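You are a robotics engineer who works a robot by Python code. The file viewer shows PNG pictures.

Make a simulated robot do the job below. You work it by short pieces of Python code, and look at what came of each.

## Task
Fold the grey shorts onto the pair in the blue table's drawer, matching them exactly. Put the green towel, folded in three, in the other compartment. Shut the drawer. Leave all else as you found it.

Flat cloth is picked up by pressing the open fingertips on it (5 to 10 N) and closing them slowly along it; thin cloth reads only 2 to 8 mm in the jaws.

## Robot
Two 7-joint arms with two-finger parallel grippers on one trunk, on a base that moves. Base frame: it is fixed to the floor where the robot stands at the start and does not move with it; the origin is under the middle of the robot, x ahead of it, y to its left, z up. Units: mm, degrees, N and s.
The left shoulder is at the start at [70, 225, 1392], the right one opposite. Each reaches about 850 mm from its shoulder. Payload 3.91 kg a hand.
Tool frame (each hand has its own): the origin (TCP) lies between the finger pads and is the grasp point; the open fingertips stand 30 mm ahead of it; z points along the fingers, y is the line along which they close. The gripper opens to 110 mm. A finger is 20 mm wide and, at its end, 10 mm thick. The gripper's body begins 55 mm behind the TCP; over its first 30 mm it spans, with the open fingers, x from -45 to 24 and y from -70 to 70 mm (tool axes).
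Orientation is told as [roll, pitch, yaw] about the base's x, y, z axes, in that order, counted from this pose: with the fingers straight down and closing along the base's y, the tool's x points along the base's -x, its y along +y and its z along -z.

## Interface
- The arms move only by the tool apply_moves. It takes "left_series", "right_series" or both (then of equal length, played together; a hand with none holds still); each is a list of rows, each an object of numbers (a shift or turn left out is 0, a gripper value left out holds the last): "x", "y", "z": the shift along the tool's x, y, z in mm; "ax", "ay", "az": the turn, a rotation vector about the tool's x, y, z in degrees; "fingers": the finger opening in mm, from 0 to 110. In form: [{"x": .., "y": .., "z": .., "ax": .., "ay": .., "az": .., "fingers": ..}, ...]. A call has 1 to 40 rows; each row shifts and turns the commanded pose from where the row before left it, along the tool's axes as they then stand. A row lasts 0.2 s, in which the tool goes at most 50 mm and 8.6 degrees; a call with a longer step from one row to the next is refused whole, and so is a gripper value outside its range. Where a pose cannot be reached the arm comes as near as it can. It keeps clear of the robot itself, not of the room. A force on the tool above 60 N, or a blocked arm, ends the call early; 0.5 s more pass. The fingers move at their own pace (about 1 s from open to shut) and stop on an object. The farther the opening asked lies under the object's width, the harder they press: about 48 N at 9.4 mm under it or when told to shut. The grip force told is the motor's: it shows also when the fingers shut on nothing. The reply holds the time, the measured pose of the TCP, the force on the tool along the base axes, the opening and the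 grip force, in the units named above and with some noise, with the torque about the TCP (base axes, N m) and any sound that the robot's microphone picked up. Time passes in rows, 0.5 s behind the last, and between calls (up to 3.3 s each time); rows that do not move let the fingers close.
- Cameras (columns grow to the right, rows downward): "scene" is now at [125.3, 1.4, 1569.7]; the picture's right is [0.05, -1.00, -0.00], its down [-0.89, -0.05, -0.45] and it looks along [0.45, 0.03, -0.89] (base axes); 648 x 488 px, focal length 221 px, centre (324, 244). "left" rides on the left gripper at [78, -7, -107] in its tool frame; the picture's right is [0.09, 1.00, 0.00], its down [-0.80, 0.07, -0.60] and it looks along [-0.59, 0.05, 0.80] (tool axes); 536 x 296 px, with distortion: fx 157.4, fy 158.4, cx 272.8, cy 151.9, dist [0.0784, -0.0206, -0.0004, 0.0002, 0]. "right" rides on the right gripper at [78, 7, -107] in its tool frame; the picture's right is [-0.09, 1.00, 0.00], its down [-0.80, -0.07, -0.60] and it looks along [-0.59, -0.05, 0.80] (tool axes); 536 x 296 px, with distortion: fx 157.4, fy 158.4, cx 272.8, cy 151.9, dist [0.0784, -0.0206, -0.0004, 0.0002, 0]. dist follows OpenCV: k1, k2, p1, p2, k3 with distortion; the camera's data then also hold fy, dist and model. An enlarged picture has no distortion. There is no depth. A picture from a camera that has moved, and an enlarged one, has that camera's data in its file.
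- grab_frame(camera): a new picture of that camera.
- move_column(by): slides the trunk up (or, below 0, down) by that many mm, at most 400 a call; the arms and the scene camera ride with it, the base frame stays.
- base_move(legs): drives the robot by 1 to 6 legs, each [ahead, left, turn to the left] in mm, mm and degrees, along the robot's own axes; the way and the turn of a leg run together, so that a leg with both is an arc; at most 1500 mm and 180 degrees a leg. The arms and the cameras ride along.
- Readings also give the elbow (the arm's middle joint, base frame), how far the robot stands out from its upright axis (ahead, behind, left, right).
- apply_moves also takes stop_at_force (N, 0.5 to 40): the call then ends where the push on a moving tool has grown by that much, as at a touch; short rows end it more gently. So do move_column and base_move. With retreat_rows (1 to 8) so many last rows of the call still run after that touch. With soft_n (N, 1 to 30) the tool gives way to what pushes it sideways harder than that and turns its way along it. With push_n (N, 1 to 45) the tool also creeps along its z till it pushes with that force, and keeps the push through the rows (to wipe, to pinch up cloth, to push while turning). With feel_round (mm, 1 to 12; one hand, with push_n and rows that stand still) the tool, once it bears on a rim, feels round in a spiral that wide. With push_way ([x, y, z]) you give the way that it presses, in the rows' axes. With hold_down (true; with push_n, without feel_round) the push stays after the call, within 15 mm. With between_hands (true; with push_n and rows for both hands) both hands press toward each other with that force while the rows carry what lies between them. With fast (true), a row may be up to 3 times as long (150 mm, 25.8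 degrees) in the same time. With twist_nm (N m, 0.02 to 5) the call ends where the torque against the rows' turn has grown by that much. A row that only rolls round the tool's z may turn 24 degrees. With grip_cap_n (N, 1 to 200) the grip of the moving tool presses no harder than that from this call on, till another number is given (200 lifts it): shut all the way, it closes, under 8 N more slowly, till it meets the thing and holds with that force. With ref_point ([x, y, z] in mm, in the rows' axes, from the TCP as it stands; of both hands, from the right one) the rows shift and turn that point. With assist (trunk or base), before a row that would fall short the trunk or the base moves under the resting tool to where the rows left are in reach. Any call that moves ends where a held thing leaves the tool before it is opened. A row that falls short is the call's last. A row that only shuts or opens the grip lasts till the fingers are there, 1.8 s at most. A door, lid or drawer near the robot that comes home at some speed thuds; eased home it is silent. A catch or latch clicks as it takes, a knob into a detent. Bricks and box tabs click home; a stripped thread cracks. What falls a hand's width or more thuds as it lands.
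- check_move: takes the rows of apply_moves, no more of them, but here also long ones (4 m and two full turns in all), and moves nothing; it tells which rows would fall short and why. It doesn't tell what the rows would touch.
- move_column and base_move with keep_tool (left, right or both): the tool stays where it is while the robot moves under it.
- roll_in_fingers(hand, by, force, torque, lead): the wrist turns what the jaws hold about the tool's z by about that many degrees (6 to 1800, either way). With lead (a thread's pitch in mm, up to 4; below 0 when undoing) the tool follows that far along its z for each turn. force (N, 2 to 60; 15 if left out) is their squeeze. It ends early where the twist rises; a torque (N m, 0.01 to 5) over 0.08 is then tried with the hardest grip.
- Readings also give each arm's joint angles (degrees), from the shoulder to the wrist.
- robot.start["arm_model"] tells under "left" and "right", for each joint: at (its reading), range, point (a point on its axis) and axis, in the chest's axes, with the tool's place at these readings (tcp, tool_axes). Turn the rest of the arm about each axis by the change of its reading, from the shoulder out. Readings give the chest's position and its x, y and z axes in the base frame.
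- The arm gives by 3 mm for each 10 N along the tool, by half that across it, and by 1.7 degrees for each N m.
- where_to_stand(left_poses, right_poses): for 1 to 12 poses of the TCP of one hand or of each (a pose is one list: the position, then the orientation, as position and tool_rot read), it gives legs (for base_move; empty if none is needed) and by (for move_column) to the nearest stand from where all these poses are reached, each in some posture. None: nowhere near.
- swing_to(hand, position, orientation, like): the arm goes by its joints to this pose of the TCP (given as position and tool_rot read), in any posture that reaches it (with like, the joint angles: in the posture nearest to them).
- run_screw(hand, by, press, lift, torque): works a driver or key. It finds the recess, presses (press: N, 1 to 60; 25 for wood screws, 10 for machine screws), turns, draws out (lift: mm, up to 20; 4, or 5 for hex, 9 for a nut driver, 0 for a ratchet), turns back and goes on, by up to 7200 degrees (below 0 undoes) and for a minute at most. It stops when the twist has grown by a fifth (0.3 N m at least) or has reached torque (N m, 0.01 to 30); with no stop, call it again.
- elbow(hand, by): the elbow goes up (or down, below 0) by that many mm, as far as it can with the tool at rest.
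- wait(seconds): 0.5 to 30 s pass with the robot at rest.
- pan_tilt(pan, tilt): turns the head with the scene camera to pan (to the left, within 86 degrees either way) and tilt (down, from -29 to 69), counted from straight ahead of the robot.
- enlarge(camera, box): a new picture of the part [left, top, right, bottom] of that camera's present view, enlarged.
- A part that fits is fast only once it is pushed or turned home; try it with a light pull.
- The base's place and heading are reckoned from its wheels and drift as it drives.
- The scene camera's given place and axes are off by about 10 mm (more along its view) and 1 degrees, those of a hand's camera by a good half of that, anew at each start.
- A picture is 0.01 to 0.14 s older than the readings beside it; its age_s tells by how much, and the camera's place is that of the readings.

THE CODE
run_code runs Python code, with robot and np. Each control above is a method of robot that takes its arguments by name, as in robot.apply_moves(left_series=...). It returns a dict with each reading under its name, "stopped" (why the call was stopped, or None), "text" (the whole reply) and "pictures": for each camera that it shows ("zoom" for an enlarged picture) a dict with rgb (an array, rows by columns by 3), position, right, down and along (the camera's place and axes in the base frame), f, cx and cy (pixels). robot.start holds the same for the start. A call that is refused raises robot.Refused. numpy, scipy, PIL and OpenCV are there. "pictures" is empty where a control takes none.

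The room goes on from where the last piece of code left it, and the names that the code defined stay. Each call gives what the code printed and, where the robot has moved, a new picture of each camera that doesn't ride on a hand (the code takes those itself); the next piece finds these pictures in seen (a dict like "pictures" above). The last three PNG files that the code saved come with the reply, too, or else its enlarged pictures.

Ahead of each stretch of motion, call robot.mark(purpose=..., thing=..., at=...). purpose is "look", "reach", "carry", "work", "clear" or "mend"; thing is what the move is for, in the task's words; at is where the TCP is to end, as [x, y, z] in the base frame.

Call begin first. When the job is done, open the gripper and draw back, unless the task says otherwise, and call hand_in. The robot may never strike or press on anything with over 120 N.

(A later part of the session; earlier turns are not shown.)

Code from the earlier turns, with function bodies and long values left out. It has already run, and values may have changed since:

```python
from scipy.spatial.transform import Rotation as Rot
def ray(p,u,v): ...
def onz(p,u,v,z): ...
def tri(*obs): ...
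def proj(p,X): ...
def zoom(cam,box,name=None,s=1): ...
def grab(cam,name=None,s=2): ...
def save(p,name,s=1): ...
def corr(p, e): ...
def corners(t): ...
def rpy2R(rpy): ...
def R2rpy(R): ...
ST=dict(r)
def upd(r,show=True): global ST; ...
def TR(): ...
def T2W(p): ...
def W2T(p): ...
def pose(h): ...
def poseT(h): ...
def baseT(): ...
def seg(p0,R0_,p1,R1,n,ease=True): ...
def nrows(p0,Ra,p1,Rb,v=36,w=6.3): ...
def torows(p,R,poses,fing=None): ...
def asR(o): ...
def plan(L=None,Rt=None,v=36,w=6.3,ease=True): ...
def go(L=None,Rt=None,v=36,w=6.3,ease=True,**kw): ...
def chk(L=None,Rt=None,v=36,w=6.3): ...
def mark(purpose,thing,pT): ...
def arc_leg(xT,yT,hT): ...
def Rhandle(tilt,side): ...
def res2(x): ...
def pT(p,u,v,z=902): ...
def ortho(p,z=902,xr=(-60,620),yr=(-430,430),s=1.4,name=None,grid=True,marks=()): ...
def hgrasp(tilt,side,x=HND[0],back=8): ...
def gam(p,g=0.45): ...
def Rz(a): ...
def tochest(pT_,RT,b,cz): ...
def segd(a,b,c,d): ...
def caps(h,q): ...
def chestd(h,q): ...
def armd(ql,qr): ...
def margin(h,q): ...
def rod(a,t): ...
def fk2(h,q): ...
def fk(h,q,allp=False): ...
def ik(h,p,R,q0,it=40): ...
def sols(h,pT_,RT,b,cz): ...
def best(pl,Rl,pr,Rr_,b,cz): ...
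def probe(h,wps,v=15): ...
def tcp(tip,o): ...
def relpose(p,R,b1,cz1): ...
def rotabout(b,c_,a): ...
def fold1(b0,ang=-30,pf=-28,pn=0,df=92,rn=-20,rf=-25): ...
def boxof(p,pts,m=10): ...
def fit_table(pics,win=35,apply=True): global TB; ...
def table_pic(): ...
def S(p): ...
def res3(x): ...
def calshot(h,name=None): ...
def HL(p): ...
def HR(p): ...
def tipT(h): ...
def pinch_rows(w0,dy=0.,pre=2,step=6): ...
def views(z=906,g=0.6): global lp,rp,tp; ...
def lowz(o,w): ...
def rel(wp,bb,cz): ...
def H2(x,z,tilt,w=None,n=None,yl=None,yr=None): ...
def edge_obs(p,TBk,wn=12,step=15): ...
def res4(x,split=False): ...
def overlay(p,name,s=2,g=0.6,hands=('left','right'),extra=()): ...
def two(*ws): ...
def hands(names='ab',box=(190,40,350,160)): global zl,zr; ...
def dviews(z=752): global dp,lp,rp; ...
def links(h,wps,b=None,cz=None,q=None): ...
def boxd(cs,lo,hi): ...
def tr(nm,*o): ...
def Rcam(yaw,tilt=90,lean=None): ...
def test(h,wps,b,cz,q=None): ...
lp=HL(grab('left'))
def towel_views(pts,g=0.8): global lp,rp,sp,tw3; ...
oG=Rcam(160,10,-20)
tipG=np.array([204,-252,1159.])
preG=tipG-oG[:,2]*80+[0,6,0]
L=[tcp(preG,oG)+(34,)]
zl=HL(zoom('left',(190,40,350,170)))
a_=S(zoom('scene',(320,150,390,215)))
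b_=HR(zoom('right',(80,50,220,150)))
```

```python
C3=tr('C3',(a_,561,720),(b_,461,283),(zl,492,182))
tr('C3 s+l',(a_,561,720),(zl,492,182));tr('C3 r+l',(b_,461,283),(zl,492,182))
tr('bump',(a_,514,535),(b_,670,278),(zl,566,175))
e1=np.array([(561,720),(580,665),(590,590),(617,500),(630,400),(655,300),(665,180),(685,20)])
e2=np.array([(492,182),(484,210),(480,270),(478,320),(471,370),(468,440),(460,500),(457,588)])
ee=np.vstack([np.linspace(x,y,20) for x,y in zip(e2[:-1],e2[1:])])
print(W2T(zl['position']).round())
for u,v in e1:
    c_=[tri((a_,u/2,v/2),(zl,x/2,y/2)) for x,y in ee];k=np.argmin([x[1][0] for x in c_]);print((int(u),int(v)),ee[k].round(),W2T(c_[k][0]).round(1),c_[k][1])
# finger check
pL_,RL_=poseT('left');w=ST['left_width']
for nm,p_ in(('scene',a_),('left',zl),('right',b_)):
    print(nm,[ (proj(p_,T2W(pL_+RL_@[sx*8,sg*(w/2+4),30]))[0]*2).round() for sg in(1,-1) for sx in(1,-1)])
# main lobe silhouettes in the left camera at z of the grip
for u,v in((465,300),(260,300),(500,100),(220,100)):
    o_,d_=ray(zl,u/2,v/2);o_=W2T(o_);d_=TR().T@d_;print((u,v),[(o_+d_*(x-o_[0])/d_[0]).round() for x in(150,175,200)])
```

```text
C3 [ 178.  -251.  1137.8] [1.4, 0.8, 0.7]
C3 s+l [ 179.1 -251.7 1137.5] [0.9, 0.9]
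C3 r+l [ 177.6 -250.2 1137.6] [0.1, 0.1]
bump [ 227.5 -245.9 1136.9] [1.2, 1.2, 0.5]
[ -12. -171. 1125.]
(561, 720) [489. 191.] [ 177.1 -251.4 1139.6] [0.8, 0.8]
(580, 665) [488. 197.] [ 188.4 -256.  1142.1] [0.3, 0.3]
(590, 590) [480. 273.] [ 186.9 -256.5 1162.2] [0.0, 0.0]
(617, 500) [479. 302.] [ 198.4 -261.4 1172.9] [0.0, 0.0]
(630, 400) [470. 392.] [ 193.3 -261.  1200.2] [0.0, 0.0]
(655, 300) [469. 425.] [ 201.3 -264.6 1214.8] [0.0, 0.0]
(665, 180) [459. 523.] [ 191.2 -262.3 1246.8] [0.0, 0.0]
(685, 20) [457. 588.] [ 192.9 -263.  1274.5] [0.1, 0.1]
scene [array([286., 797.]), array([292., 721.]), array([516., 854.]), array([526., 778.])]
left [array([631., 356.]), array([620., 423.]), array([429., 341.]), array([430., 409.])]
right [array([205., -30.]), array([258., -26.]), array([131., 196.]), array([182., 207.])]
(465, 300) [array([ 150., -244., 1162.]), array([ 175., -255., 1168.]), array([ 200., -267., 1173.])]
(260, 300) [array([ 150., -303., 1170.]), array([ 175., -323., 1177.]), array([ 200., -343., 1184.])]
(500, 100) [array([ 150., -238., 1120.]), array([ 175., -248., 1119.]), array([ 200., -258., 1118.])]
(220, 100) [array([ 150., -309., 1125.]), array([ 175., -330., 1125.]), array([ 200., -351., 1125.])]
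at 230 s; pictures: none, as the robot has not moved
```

```python
oG=Rcam(168,8,-12)
def byR(px,py,pz,w=34,o=None):
    o=oG if o is None else o
    return tcp(np.array([px,py,pz])+o[:,1]*w/2,o)
print(oG[:,1].round(2))
L=[byR(168,-247,1157)+(None,3),byR(174,-265,1157)+(None,2)]
chk(L+[byR(209,-268,1156)],None)
go(L,None,ease=False)
zl=HL(zoom('left',(190,40,350,170)));save(gam(zl,0.8),'b',2)
a_=S(zoom('scene',(320,150,390,215)));save(gam(a_,0.8),'a',1.5)
b_=HR(zoom('right',(80,50,220,150)));save(gam(b_,1.1),'c',2)
print(tipT('left').round(1))
```

```text
[ 0.21  0.98 -0.  ]
6 rows: every row is in reach
t 232.4 stopped: None | base [757.7, -734.4, 71.2] chest z 1404.0 out [600.0, 260.0, 310.0, 510.0]
   left T [ 148.6 -241.7 1161.1] rpy [1.3, -82.0, 58.4] F [-1.9, -2.2, 0.6] w 33.4 g 0.1 q [100.4, 6.5, -135.0, 108.0, -1.6, -82.5, 135.6]
   right T [ 176.5 -276.6 1365.2] rpy [58.2, 1.7, 4.7] F [1.6, 0.0, -0.9] w 2.7 g 47.9 q [103.4, 50.7, -81.6, 118.9, -59.2, -23.9, -138.8]
   >> left joints allow a turn about the tool's z of: [160.0, -180.0]
[ 177.6 -247.8 1156.9]
at 234 s; pictures: scene, b.png, a.png, c.png
```

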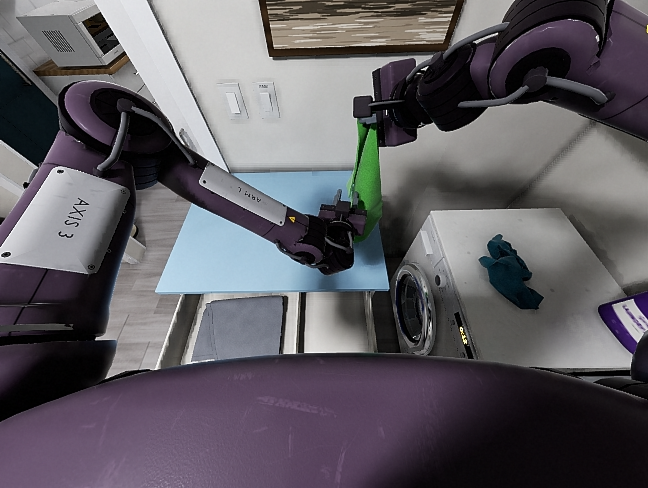

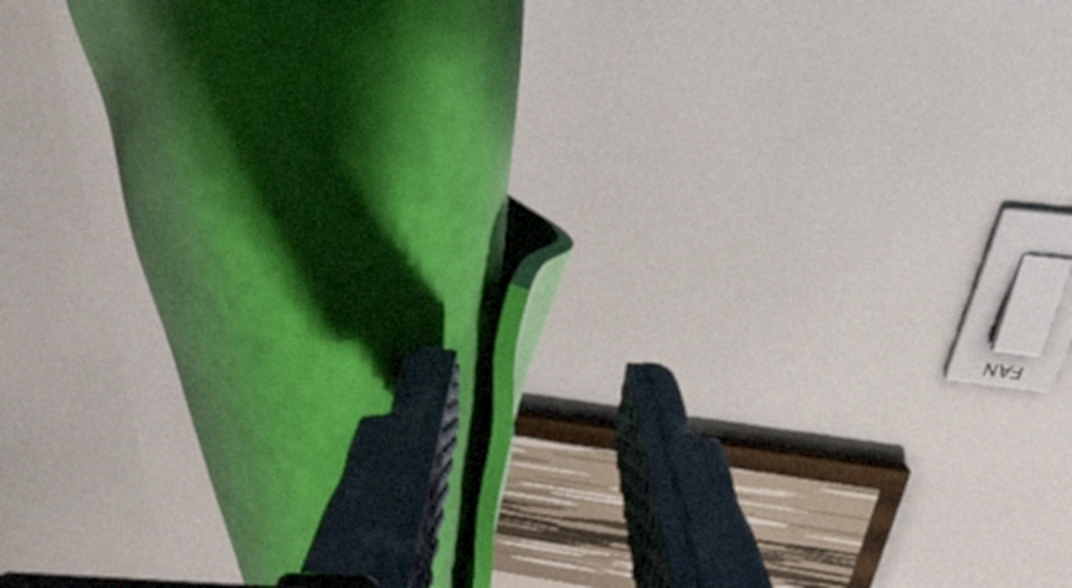

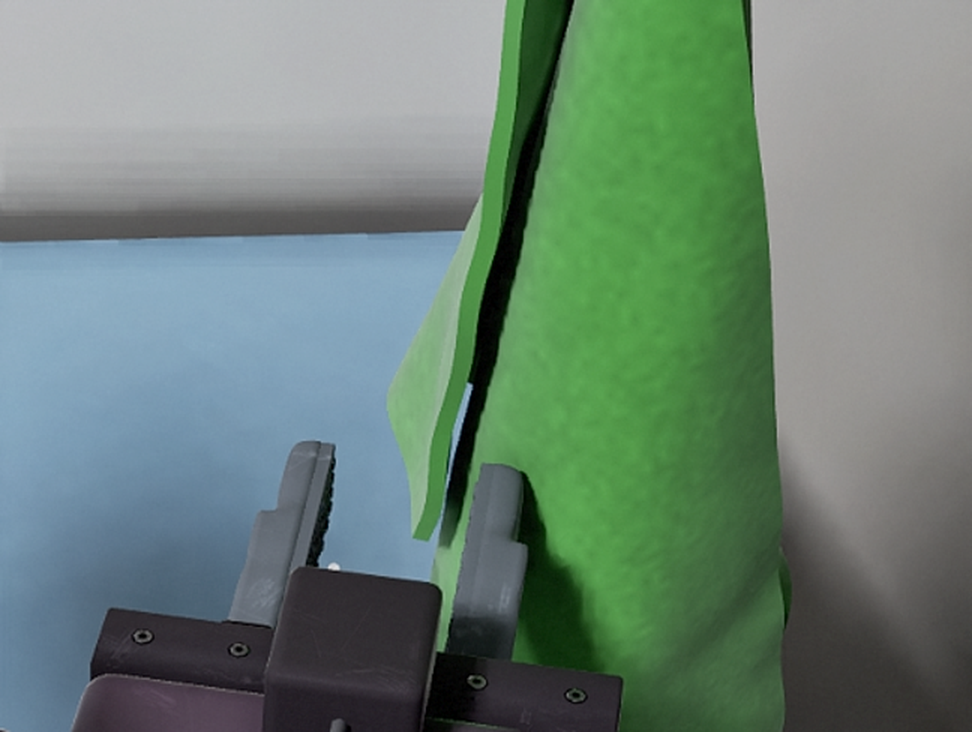

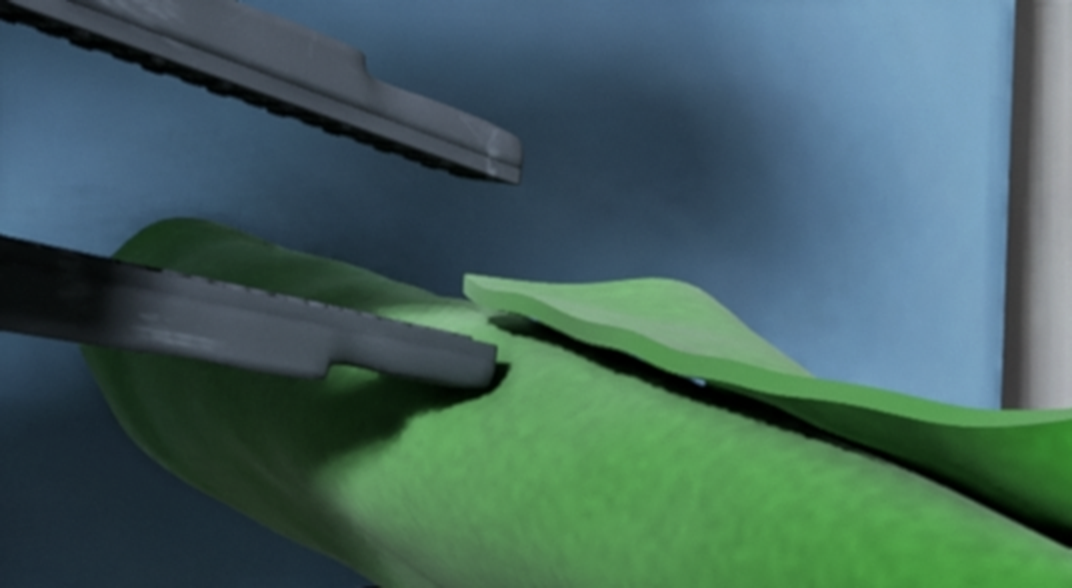

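```python
go([byR(208,-265,1155)+(None,4)],None)
zl=HL(zoom('left',(190,40,350,170)));save(gam(zl,0.8),'b',2)
a_=S(zoom('scene',(320,150,390,215)));save(gam(a_,0.8),'a',1.5)
b_=HR(zoom('right',(80,50,220,150)));save(gam(b_,1.1),'c',2)
print(tipT('left').round(1))
```

```text
t 235.1 stopped: None | base [757.7, -734.4, 71.2] chest z 1404.6 out [610.0, 260.0, 310.0, 510.0]
   left T [ 182.9 -242.  1159.5] rpy [1.5, -82.1, 58.2] F [-2.1, -3.3, -0.2] w 33.4 g 0.1 q [101.1, 5.4, -135.7, 102.3, -5.1, -77.1, 140.2]
   right T [ 176.6 -276.5 1365.1] rpy [58.2, 1.7, 4.7] F [2.2, 0.6, -0.8] w 2.7 g 47.9 q [103.3, 50.7, -81.7, 118.9, -59.2, -24.0, -138.8]
   >> left joints allow a turn about the tool's z of: [120.0, -180.0]
[ 212.  -248.1 1155.4]
at 236 s; pictures: scene, b.png, a.png, c.png
```

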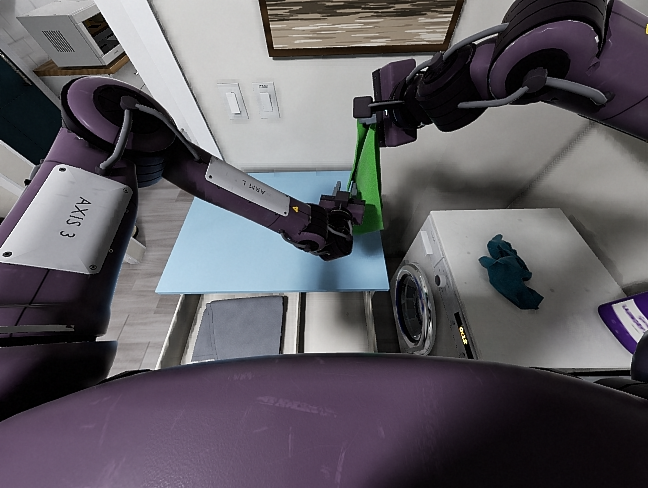

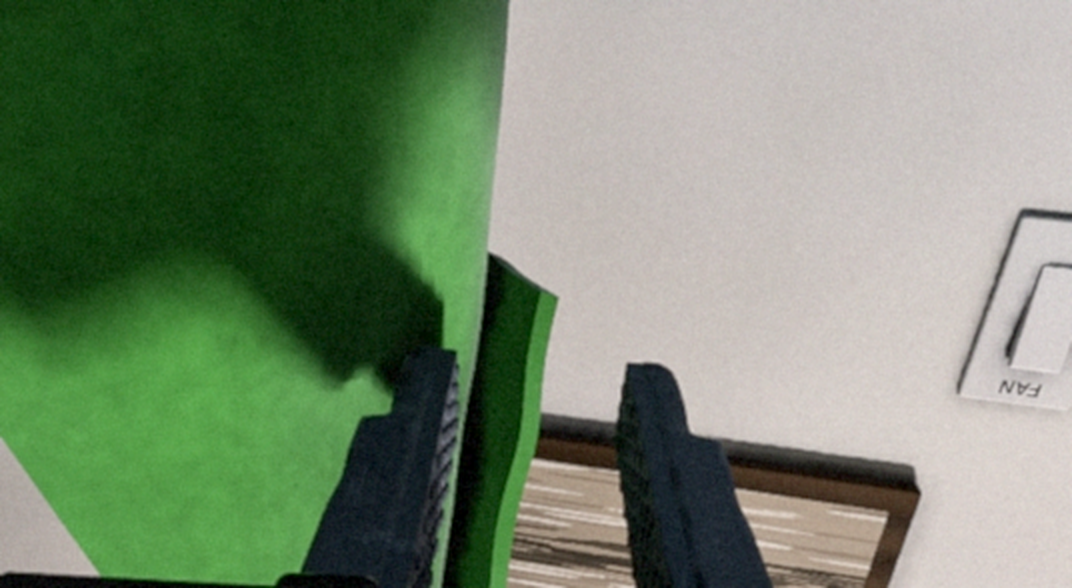

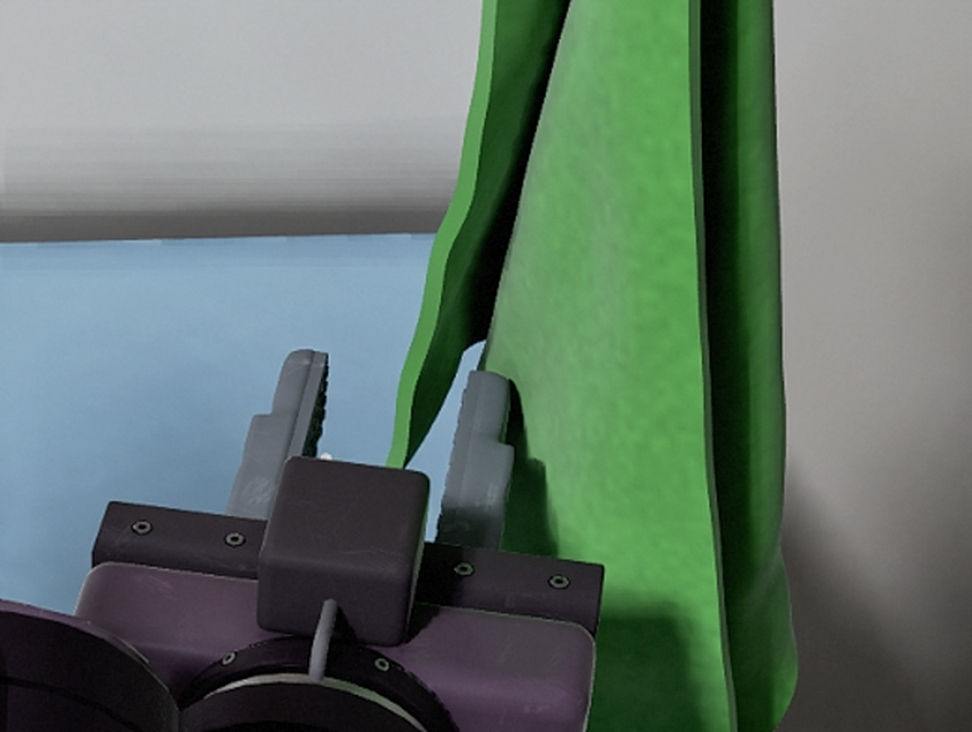

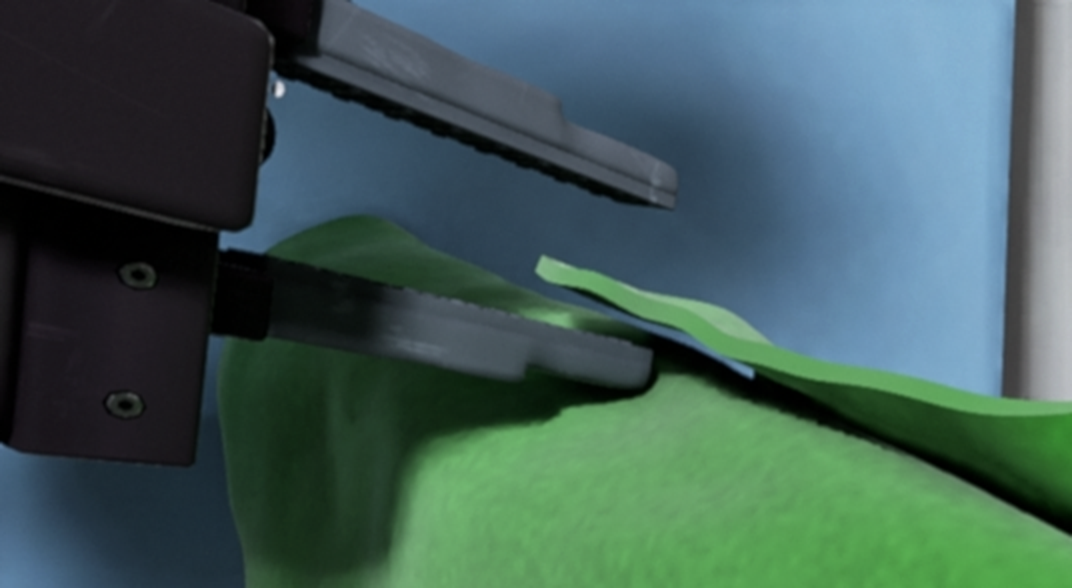

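```python
C3=tr('C3',(b_,541,266),(zl,548,296))
pL_,RL_=poseT('left');print('in tool',(RL_.T@(C3-pL_)).round(1))
e1=np.array([(397,462),(404,420),(409,370),(425,315),(440,250),(463,200),(480,110)])/1.5
e2=np.array([(548,296),(540,350),(535,400),(528,450),(512,500),(503,550),(498,588)])
ee=np.vstack([np.linspace(x,y,20) for x,y in zip(e2[:-1],e2[1:])])
for u,v in e1:
    c_=[tri((a_,u,v),(zl,x/2,y/2)) for x,y in ee];k=np.argmin([x[1][0] for x in c_]);P_=W2T(c_[k][0]);print(ee[k].round(),P_.round(1),c_[k][1],(RL_.T@(P_-pL_)).round(1))
```

```text
C3 [ 196.9 -243.8 1133.2] [1.0, 1.0]
in tool [24.1  1.  17.6]
[505. 539.] [ 173.2 -243.5 1170.3] [0.6, 0.6] [ -9.4  -3.5 -10.6]
[504. 545.] [ 180.8 -245.3 1176.3] [0.6, 0.6] [-16.5  -3.6  -3.6]
[501. 568.] [ 187.1 -246.6 1185.9] [0.2, 0.2] [-26.9  -3.6   1.4]
[505. 539.] [ 202.6 -250.4 1188.9] [1.1, 1.1] [-32.   -4.   16.8]
[504. 545.] [ 214.6 -253.6 1198. ] [1.6, 1.6] [-42.8  -4.7  27.8]
[503. 550.] [ 223.4 -257.4 1205.5] [3.3, 3.3] [-51.4  -6.6  36.1]
[499. 582.] [ 233.3 -260.4 1222.8] [3.5, 3.5] [-70.   -7.4  43.9]
at 236 s; pictures: none, as the robot has not moved
```

```python
go([(pL_+RL_@[5,2,12],RL_,24,2),(None,None,0,3)],None)
zl=HL(zoom('left',(190,40,350,170)));save(gam(zl,0.8),'b',2)
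b_=HR(zoom('right',(80,50,220,150)));save(gam(b_,1.1),'c',2)
print(tipT('left').round(1))
```

```text
t 240.7 stopped: None | base [757.7, -734.4, 71.2] chest z 1404.6 out [620.0, 260.0, 300.0, 510.0]
   left T [ 194.1 -242.1 1152.6] rpy [-1.8, -82.1, 61.5] F [-2.2, -3.1, -1.0] w 2.7 g 47.9 q [100.6, 4.3, -137.0, 99.6, -3.7, -75.5, 140.7]
   right T [ 176.5 -276.6 1365.2] rpy [58.2, 1.7, 4.7] F [2.2, 0.7, -0.8] w 2.7 g 47.8 q [103.3, 50.7, -81.7, 118.9, -59.2, -24.0, -138.8]
   >> left joints allow a turn about the tool's z of: [360.0, -180.0]
[ 223.2 -248.3 1148.5]
at 241 s; pictures: scene, b.png, c.png
```

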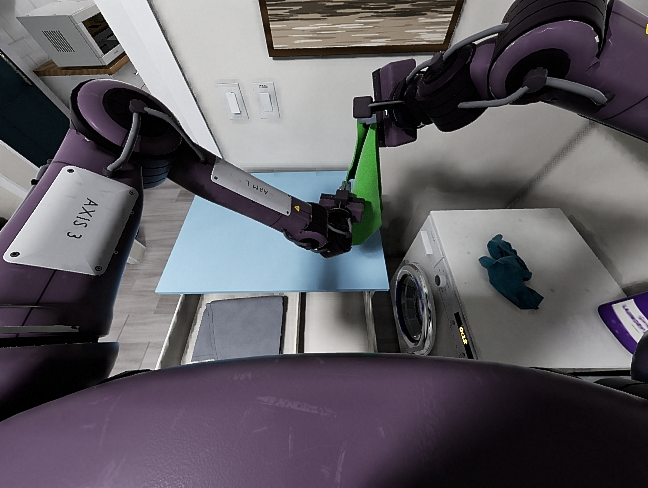

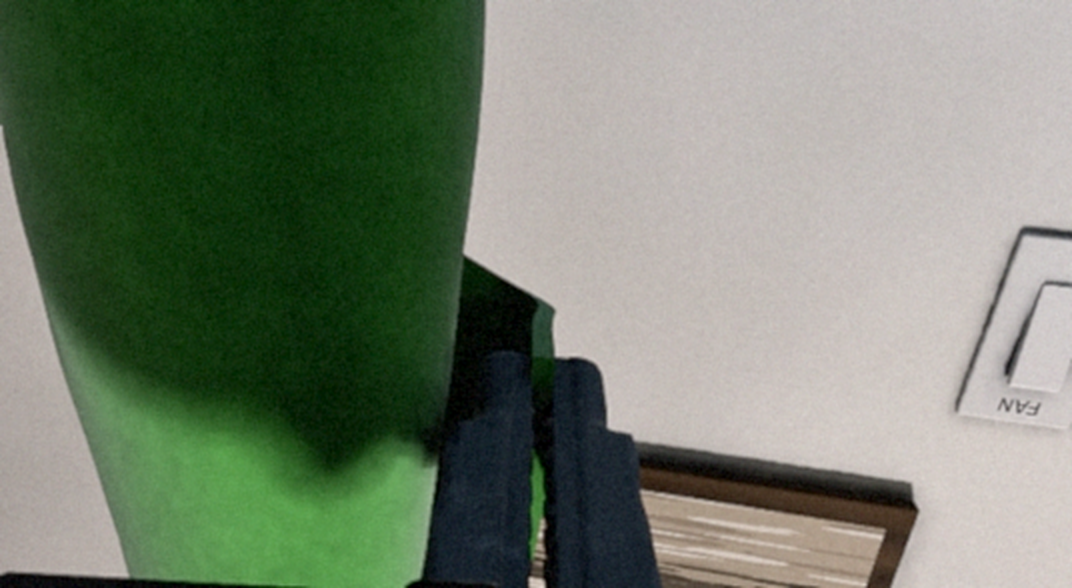

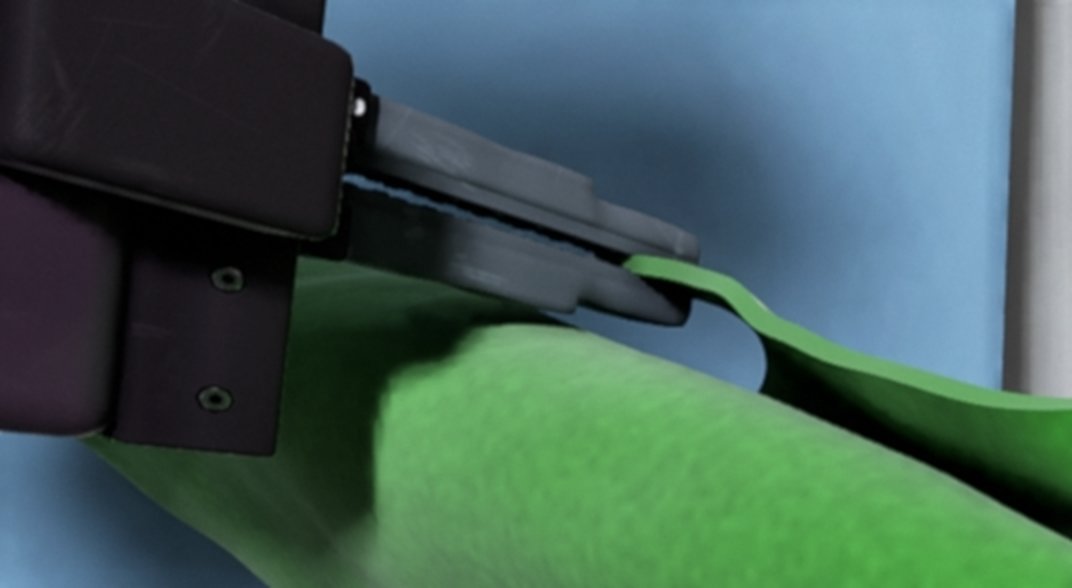

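```python
def RR(phi,gam_=8,az=0,dn=0):
    """right hand holding the corner along the edge; sheet leaves toward phi (0:+x, 90:down)"""
    d=np.array([np.cos(np.radians(phi)),0,-np.sin(np.radians(phi))]);g=np.radians(gam_)
    z=np.array([0,1.,0])*np.cos(g)+d*np.sin(g);x=-d*np.cos(g)+np.array([0,1.,0])*np.sin(g)
    return Rz(-az)@Rot.from_euler('x',-dn,degrees=True).as_matrix()@np.c_[x,np.cross(z,x),z]
TYL,TYR=-124,-320
def T2(x,z,fl,fr,w=None,n=None,az=12,dn=0,dy=0):
    a=tcp([x,TYL+dy,z],Rhandle(fl,1))+(w,);b_=tcp([x,TYR,z],RR(fr,8,az,dn))+(w,)
    return (a+(n,),b_+(n,)) if n else (a,b_)
for bx_ in(-480,-520,-560):
    b_=np.array([bx_,-190,0.]);print('base',bx_)
    ws=[T2(bx_+590,1330,45,80),T2(-30,1262,55,80),T2(60,1200,65,90),T2(140,1120,70,90),T2(205,1055,65,85,dn=5),T2(190,985,55,65,dn=10),T2(125,925,42,42,dn=12)]
    Ls,Rs=two(*ws)
    ql=[np.array(x) for x in [[20,40,-50,110,-20,-50,-30]]][0]
    test('left',Ls,b_,1405,ql);test('right',Rs,b_,1405,[70,60,-70,115,-20,20,-60])
```

```text
base -480
   left [ 110. -124. 1330.] [  40.  -11.  -13.  110.  -36. -111.  -43.] e 0.6 m 4 chest 71
   left [ -30. -124. 1262.] [  27.    5.  -35.  134.    0. -111.  -55.] e 44.6 m 4 chest 59
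   left [  60. -124. 1200.] [  29.   -2.  -25.  111.    0. -111.  -65.] e 12.6 m 4 chest 48
   left [ 140. -124. 1120.] [  33.   -5.  -20.   87.    0. -101.  -69.] e 0.0 m 14 chest 57
   left [ 205. -124. 1055.] [ 37.  -5. -21.  69.   0. -82. -69.] e 0.0 m 18 chest 71
   left [ 190. -124.  985.] [ 27.   2. -30.  73.   5. -65. -65.] e 0.0 m 25 chest 55
   left [ 125. -124.  925.] [ 15.  13. -48.  81.  23. -47. -61.] e 0.0 m 36 chest 65
   right [ 110. -320. 1330.] [  77.   64.  -78.   92.  -19.   48. -117.] e 0.1 m 52 chest 285
   right [ -30. -320. 1262.] [  62.   87.  -80.  120.   -5.   42. -121.] e 0.1 m 24 chest 205
   right [  60. -320. 1200.] [  62.   67.  -81.   95.  -10.   48. -118.] e 0.0 m 49 chest 278
   right [ 140. -320. 1120.] [  62.   47.  -85.   65.  -10.   58. -123.] e 0.0 m 49 chest 252
   right [ 205. -320. 1055.] [  64.   22.  -94.   22.   -8.   73. -129.] e 0.0 m 20 chest 192
   right [ 190. -320.  985.] [  57.   17.  -98.   14.    4.   71. -143.] e 0.2 m 12 chest 166
   right [ 125. -320.  925.] [  51.   29. -104.   35.   22.   57. -159.] e 0.0 m 13 chest 187
base -520
   left [  70. -124. 1330.] [  40.  -11.  -13.  110.  -36. -111.  -43.] e 0.6 m 4 chest 71
   left [ -30. -124. 1262.] [  29.    3.  -31.  127.   -0. -111.  -58.] e 30.0 m 4 chest 66
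   left [  60. -124. 1200.] [  33.   -3.  -23.  102.    1. -111.  -67.] e 0.4 m 4 chest 61
   left [ 140. -124. 1120.] [ 40.  -7. -18.  76.   1. -97. -71.] e 0.0 m 16 chest 77
   left [ 205. -124. 1055.] [ 45.  -7. -18.  55.   1. -76. -71.] e 0.0 m 16 chest 96
   left [ 190. -124.  985.] [ 34.  -2. -27.  60.   5. -61. -68.] e 0.0 m 21 chest 64
   left [ 125. -124.  925.] [ 19.   7. -41.  72.  20. -44. -65.] e 0.0 m 30 chest 57
   right [  70. -320. 1330.] [  77.   64.  -78.   92.  -19.   48. -117.] e 0.1 m 52 chest 285
   right [ -30. -320. 1262.] [  65.   80.  -79.  112.   -8.   43. -121.] e 0.0 m 32 chest 244
   right [  60. -320. 1200.] [  65.   61.  -82.   85.  -13.   51. -118.] e 0.0 m 54 chest 278
   right [ 140. -320. 1120.] [  65.   38.  -87.   50.  -12.   64. -124.] e 0.1 m 48 chest 233
   right [ 205. -320. 1055.] [  63.   11.  -93.    8.   -1.   82. -120.] e 58.4 m 6 chest 164
   right [ 190. -320.  985.] [  60.   14.  -97.   10.   -8.   71. -152.] e 29.4 m 8 chest 165
   right [ 125. -320.  925.] [  50.   12.  -94.    6.    5.   71. -168.] e 4.5 m 4 chest 138
base -560
   left [  30. -124. 1330.] [  40.  -11.  -13.  110.  -36. -111.  -43.] e 0.6 m 4 chest 71
   left [ -30. -124. 1262.] [  32.    1.  -28.  119.   -2. -111.  -61.] e 16.1 m 4 chest 66
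   left [  60. -124. 1200.] [  38.   -5.  -20.   93.   -1. -107.  -68.] e 0.0 m 8 chest 74
   left [ 140. -124. 1120.] [ 47.  -8. -16.  63.  -2. -92. -71.] e 0.0 m 15 chest 101
   left [ 205. -124. 1055.] [ 57. -10. -16.  34.  -1. -68. -71.] e 0.1 m 13 chest 127
   left [ 190. -124.  985.] [ 43.  -6. -24.  45.   4. -55. -68.] e 0.0 m 17 chest 90
   left [ 125. -124.  925.] [ 24.   2. -36.  62.  16. -40. -67.] e 0.1 m 25 chest 45
   right [  30. -320. 1330.] [  77.   64.  -78.   92.  -19.   48. -117.] e 0.1 m 52 chest 285
   right [ -30. -320. 1262.] [  67.   73.  -79.  103.  -11.   45. -121.] e 0.0 m 41 chest 277
   right [  60. -320. 1200.] [  68.   53.  -82.   74.  -15.   54. -119.] e 0.0 m 53 chest 269
   right [ 140. -320. 1120.] [  68.   25.  -90.   26.  -11.   74. -123.] e 0.1 m 24 chest 204
   right [ 205. -320. 1055.] [ 59.  12. -94.   8.  50.  82. -74.] e 113.1 m 6 chest 160
   right [ 190. -320.  985.] [  57.   12.  -82.    7.   -2.   90. -144.] e 124.4 m 5 chest 155
   right [ 125. -320.  925.] [  59.   14.  -81.   11.  -55.   67. -168.] e 95.1 m 4 chest 164
at 241 s; pictures: none, as the robot has not moved
```

```python
def mid(a,b_,t=0.5,dp=(0,0,0)):
    R=Rot.from_matrix(a[1]);d=(R.inv()*Rot.from_matrix(b_[1])).as_rotvec()
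    return (a[0]*(1-t)+b_[0]*t+np.array(dp),(R*Rot.from_rotvec(d*t)).as_matrix())
def chain(ws,bx_,n=4,pre=()):
    b_=np.array([bx_,baseT()[1],baseT()[2]])
    Ls=[rel(w[0][:2],b_,ST['chest position'][2])+(None,n) for w in ws];Rs=[rel(w[1][:2],b_,ST['chest position'][2])+(None,n) for w in ws]
    print(bx_,robot.check_move(**plan(Ls,Rs,ease=False))['text'])
for bx_ in(-450,-480):
  for f0 in(25,45,70):
    ws=[T2(bx_+590,1330,40,80),T2(-30,1262,f0,80),T2(60,1200,(f0+70)/2,90),T2(140,1120,70,90,az=18),T2(205,1055,65,85,az=22,dn=5),T2(190,985,55,65,az=22,dn=10),T2(125,925,42,42,az=18,dn=12)]
    print(f0,end=' ');chain(ws,bx_,5)
```

```text
25 -450 left hand would fall short: row 10, 11 (row 10: the arm would meet the robot's body; short by 34.0 mm and 3.0 degrees; another posture of the arm reaches the last pose; with assist the robot looks for a place from which the rows are in reach)
45 -450 every row is in reach
70 -450 every row is in reach
25 -480 left hand would fall short: row 10 (row 10: the arm would meet the robot's body; short by 6.0 mm and 0.0 degrees; another posture of the arm reaches the last pose; with assist the robot looks for a place from which the rows are in reach)
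45 -480 every row is in reach
70 -480 every row is in reach
at 245 s; pictures: scene
```

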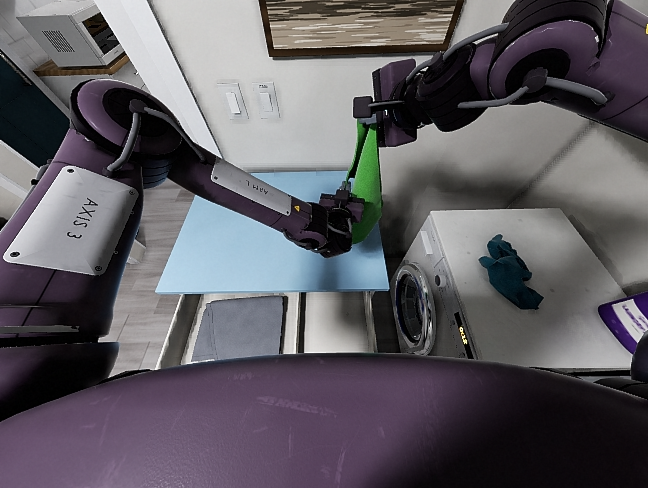

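```python
l0=(tipT('left'),poseT('left')[1]);r0_=(tipT('right'),poseT('right')[1])
l1=(np.array([180,TYL-2,1335.]),Rhandle(45,1));r1=(np.array([180,TYR,1335.]),RR(82,8,12))
Ls=[];Rs=[];N=17
for k in range(1,N+1):
    t=k/N;t=0.5*t+0.5*(3*t*t-2*t**3)
    r_=mid(r0_,r1,t);l_=mid(l0,l1,t);d=l_[0]-r_[0];rad=203*(1-t)+194*t-14*np.sin(np.pi*t)
    Ls.append(tcp(r_[0]+d/np.linalg.norm(d)*rad,l_[1])+(None,1));Rs.append(tcp(r_[0],r_[1])+(None,1))
s=plan(Ls,Rs,ease=False)
print(max(np.linalg.norm([r_.get(k,0) for k in('ax','ay','az')]) for h in s.values() for r_ in h),max(np.linalg.norm([r_.get(k,0) for k in 'xyz']) for h in s.values() for r_ in h))
print(robot.check_move(**s)['text'])
print([round(armd(a[0],b_[0])) for a,b_ in zip(links('left',Ls),links('right',Rs))])
```

```text
6.720204907590245 22.392811123215417
every row is in reach
[133, 134, 135, 133, 130, 129, 130, 132, 136, 141, 146, 151, 156, 159, 161, 162, 164]
at 245 s; pictures: scene
```

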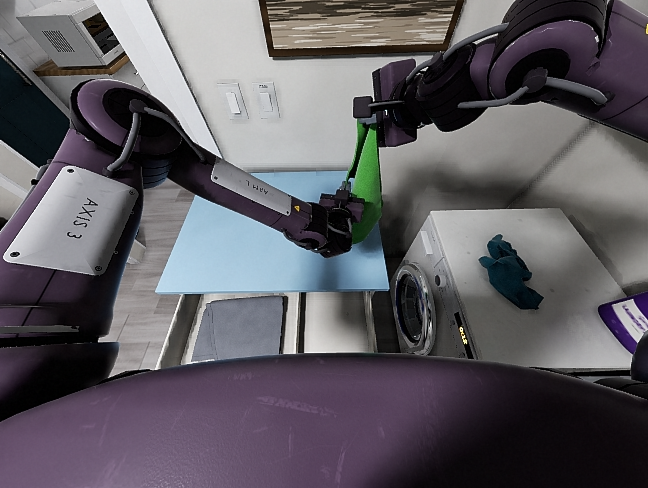

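```python
mark('work','green towel (spread it between the hands)',Ls[-1][0])
upd(robot.apply_moves(**s))
towel_views([[180,-60,1360],[180,-400,1360],[260,-80,900],[100,-80,900],[100,-390,900]])
```

```text
t 249.0 stopped: None | base [757.7, -734.4, 71.2] chest z 1404.0 out [610.0, 260.0, 390.0, 570.0]
   left T [ 159.5 -127.  1357.3] rpy [44.7, -0.1, -18.5] F [-1.1, -1.5, -1.3] w 2.7 g 47.4 q [141.6, 22.7, -117.8, 112.1, -64.4, -3.5, 87.4]
   right T [ 173.7 -348.1 1339.7] rpy [45.1, 78.8, 14.1] F [0.3, -0.4, -0.2] w 2.7 g 47.8 q [72.4, 67.2, -69.9, 97.9, -22.6, 45.4, -115.4]
   >> left joints allow a turn about the tool's z of: [270.0, -90.0]
   >> right joints allow a turn about the tool's z of: [310.0, -60.0]
tips [ 180.6 -127.  1336. ] [ 180.5 -319.1 1335.6]
at 250 s; pictures: scene, a.png, c.png
```

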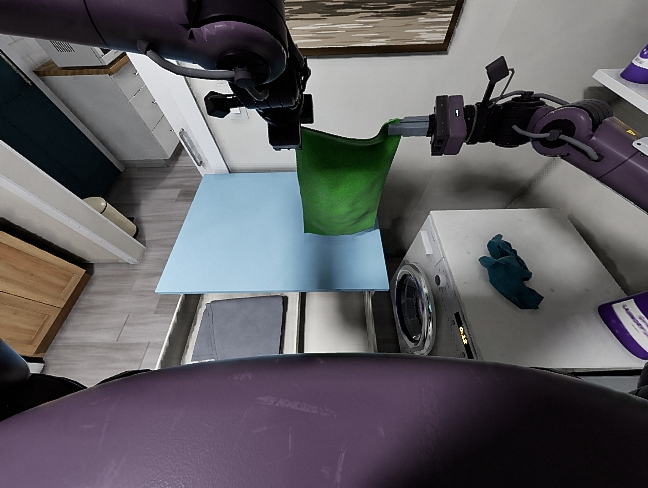

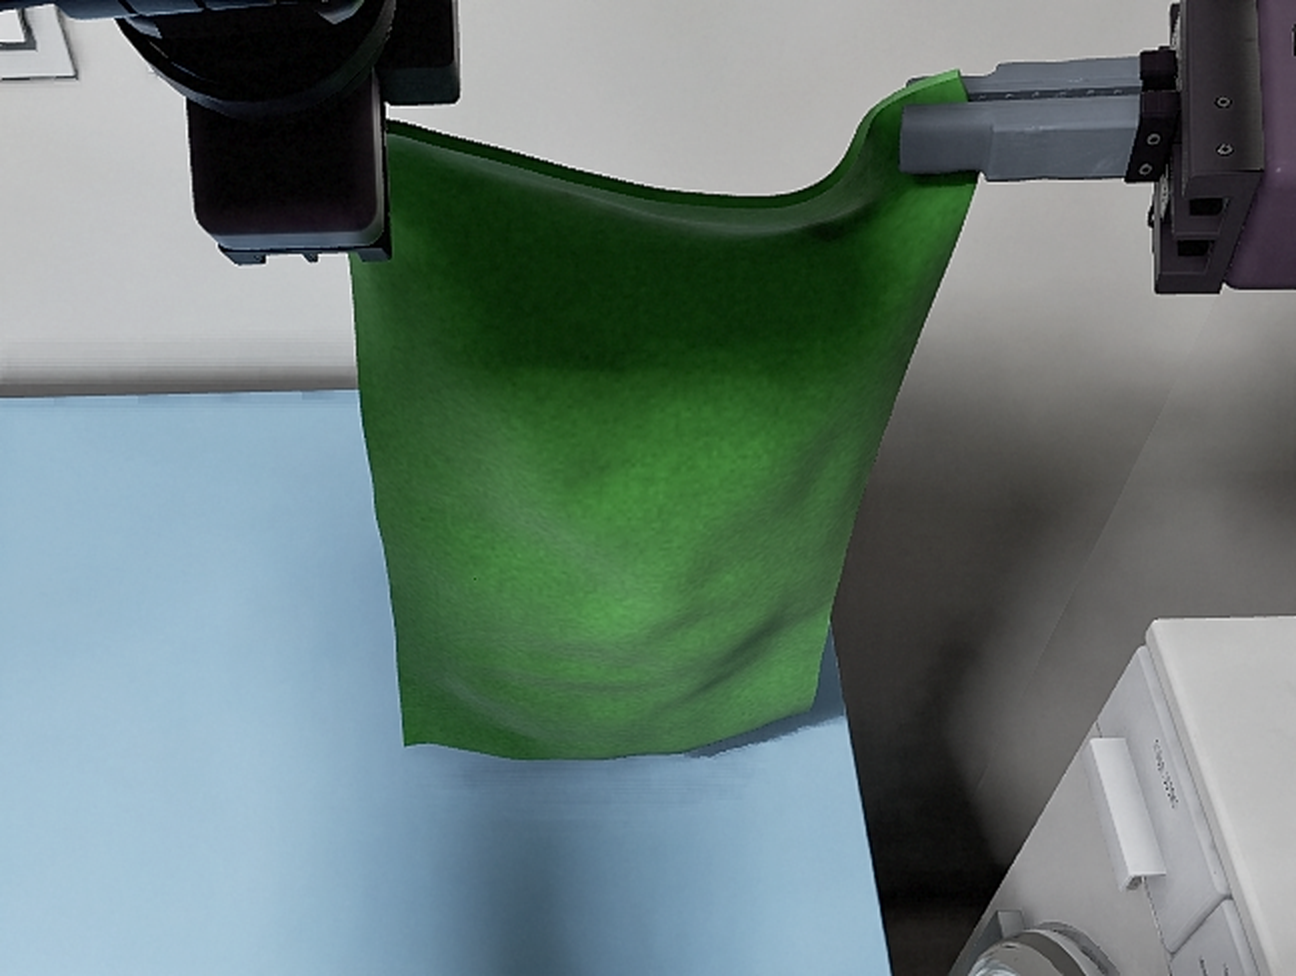

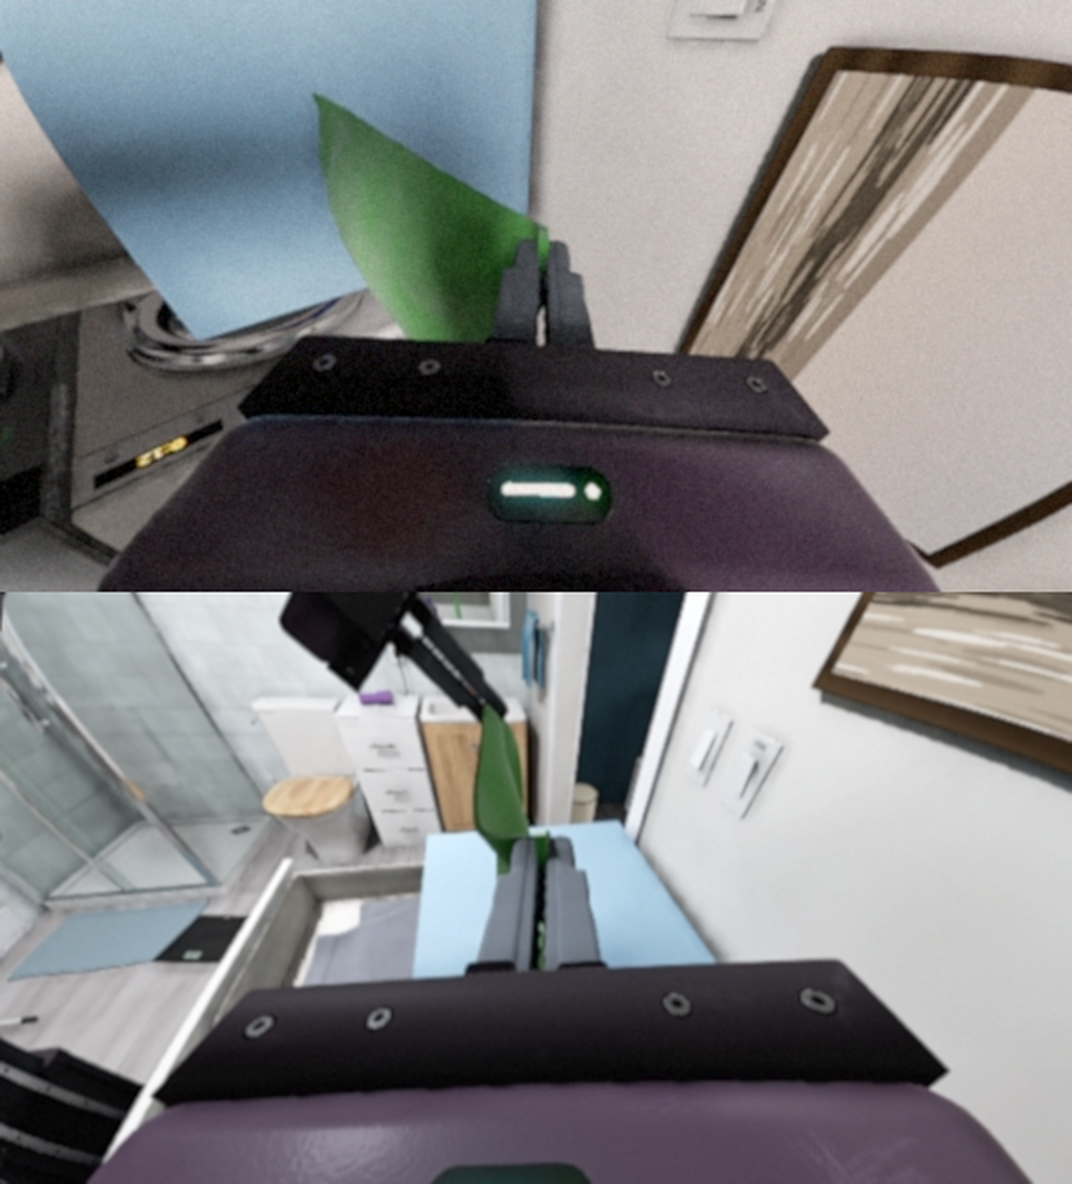

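```python
a_=S(zoom('scene',(290,110,410,245)));zl=HL(zoom('left',(130,30,300,180)));b_=HR(zoom('right',(200,30,330,170)))
save(gam(a_,0.6),'a',2);save(gam(zl,0.7),'b',2);save(gam(b_,0.6),'c',2)
BL=tr('BL',(tw3,405,746),(lp,314,95))
```

```text
BL [ 206.6 -108.8  941.2] [3.6, 3.6]
at 251 s; pictures: a.png, b.png, c.png
```

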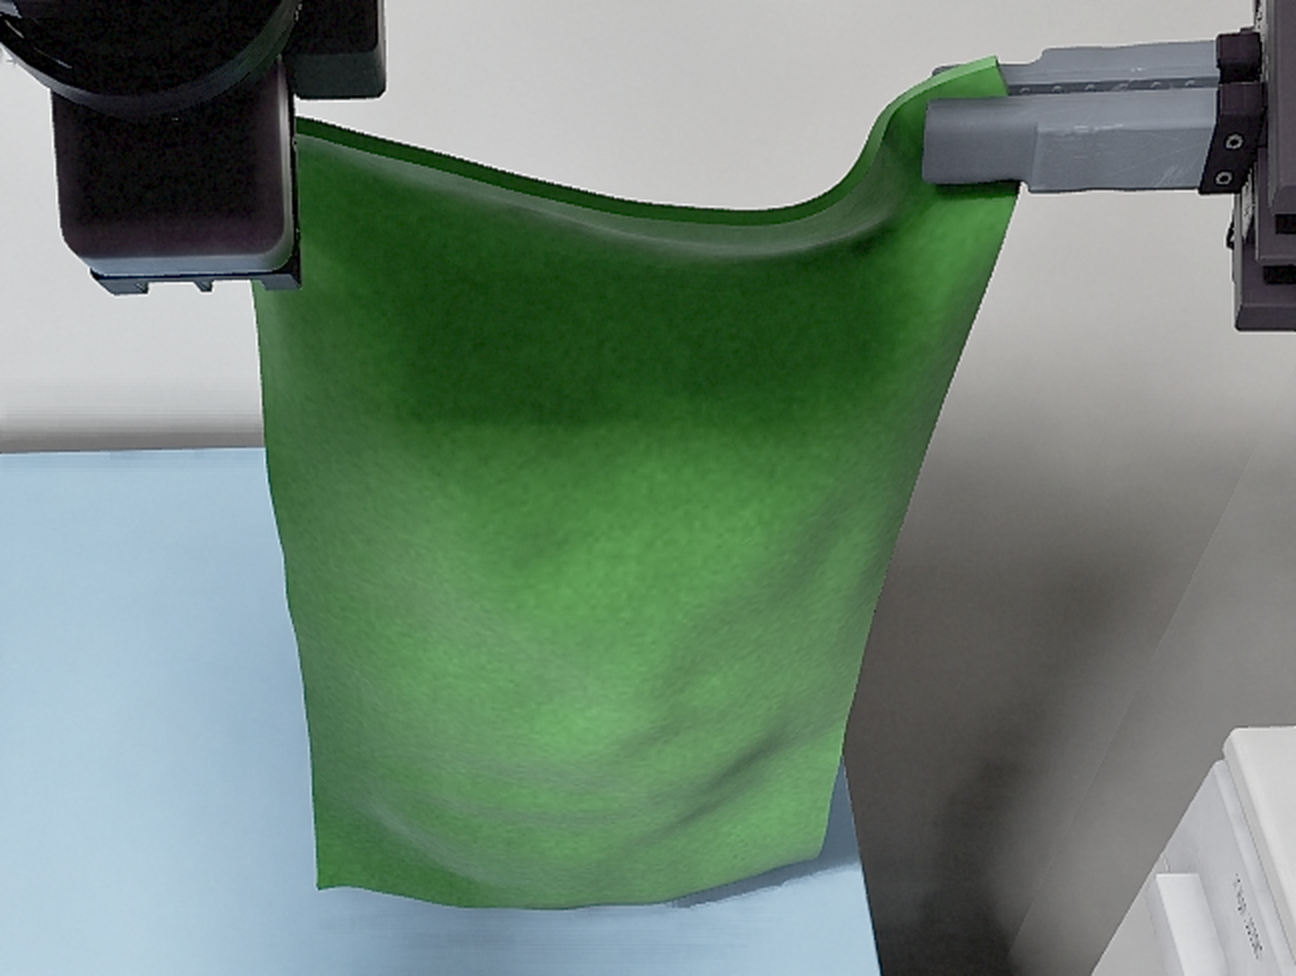

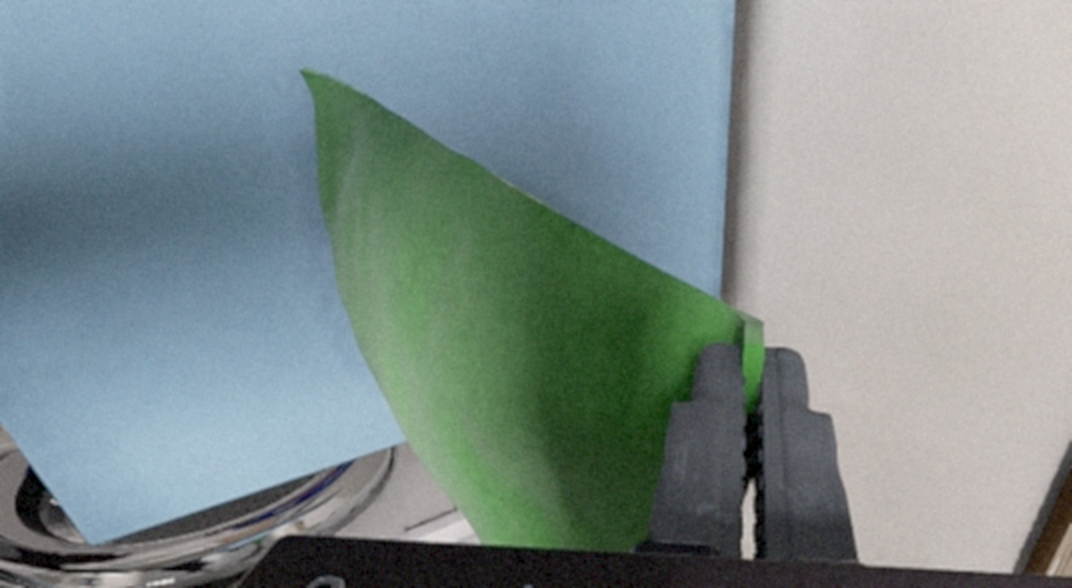

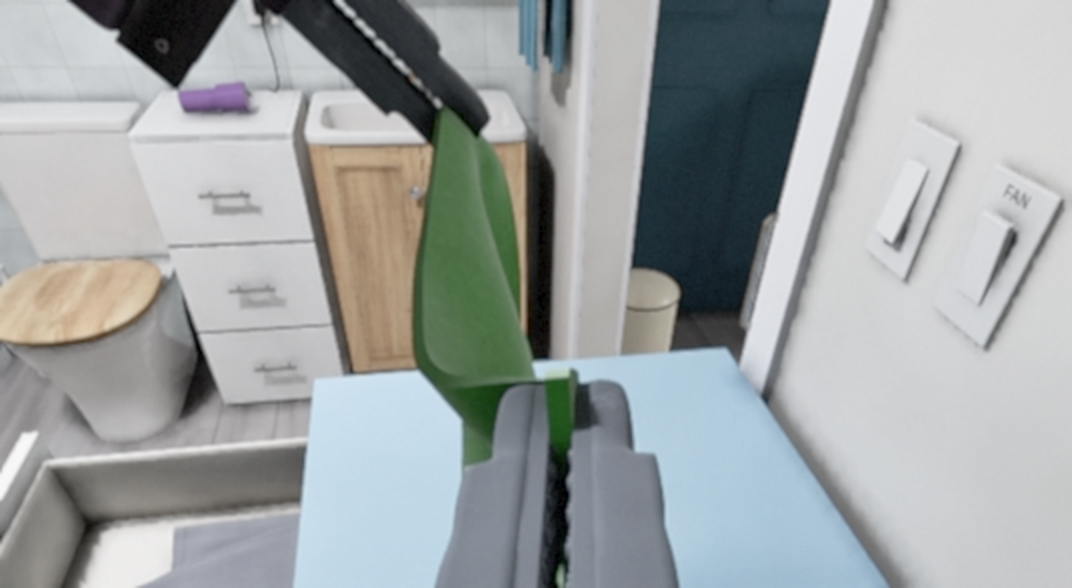

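```python
BL=tr('BL',(a_,318,888),(zl,302,70));print('BR',pT(a_,818/2,856/2,BL[2]).round(1),'C2',pT(a_,996/2,58/2,1355).round(1))
def T2(x,z,fl,fr,w=None,n=None,az=12,dn=0,g=0,dxr=0,dzr=0):
    a=tcp([x,TYL,z],Rhandle(fl,1))+(w,);b_=tcp([x+dxr,TYR,z+dzr],RR(fr,g,az,dn))+(w,)
    return (a+(n,),b_+(n,)) if n else (a,b_)
TYL,TYR=-116,-320
ws=[T2(20,1332,48,85,g=-4),T2(-28,1300,55,88,g=-5),T2(-28,1210,58,88,g=-5),T2(130,1185,68,88,g=-3,az=15),T2(200,1080,65,85,az=22,dn=5),T2(190,985,55,65,az=22,dn=10),T2(125,925,42,42,az=18,dn=12)]
chain(ws,-468,5)
```

```text
BL [ 203.3 -107.9  940.5] [2.8, 2.8]
BR [ 215.  -357.5  940.5] C2 [ 180.7 -334.1 1355. ]
-468 every row is in reach
at 251 s; pictures: scene
```

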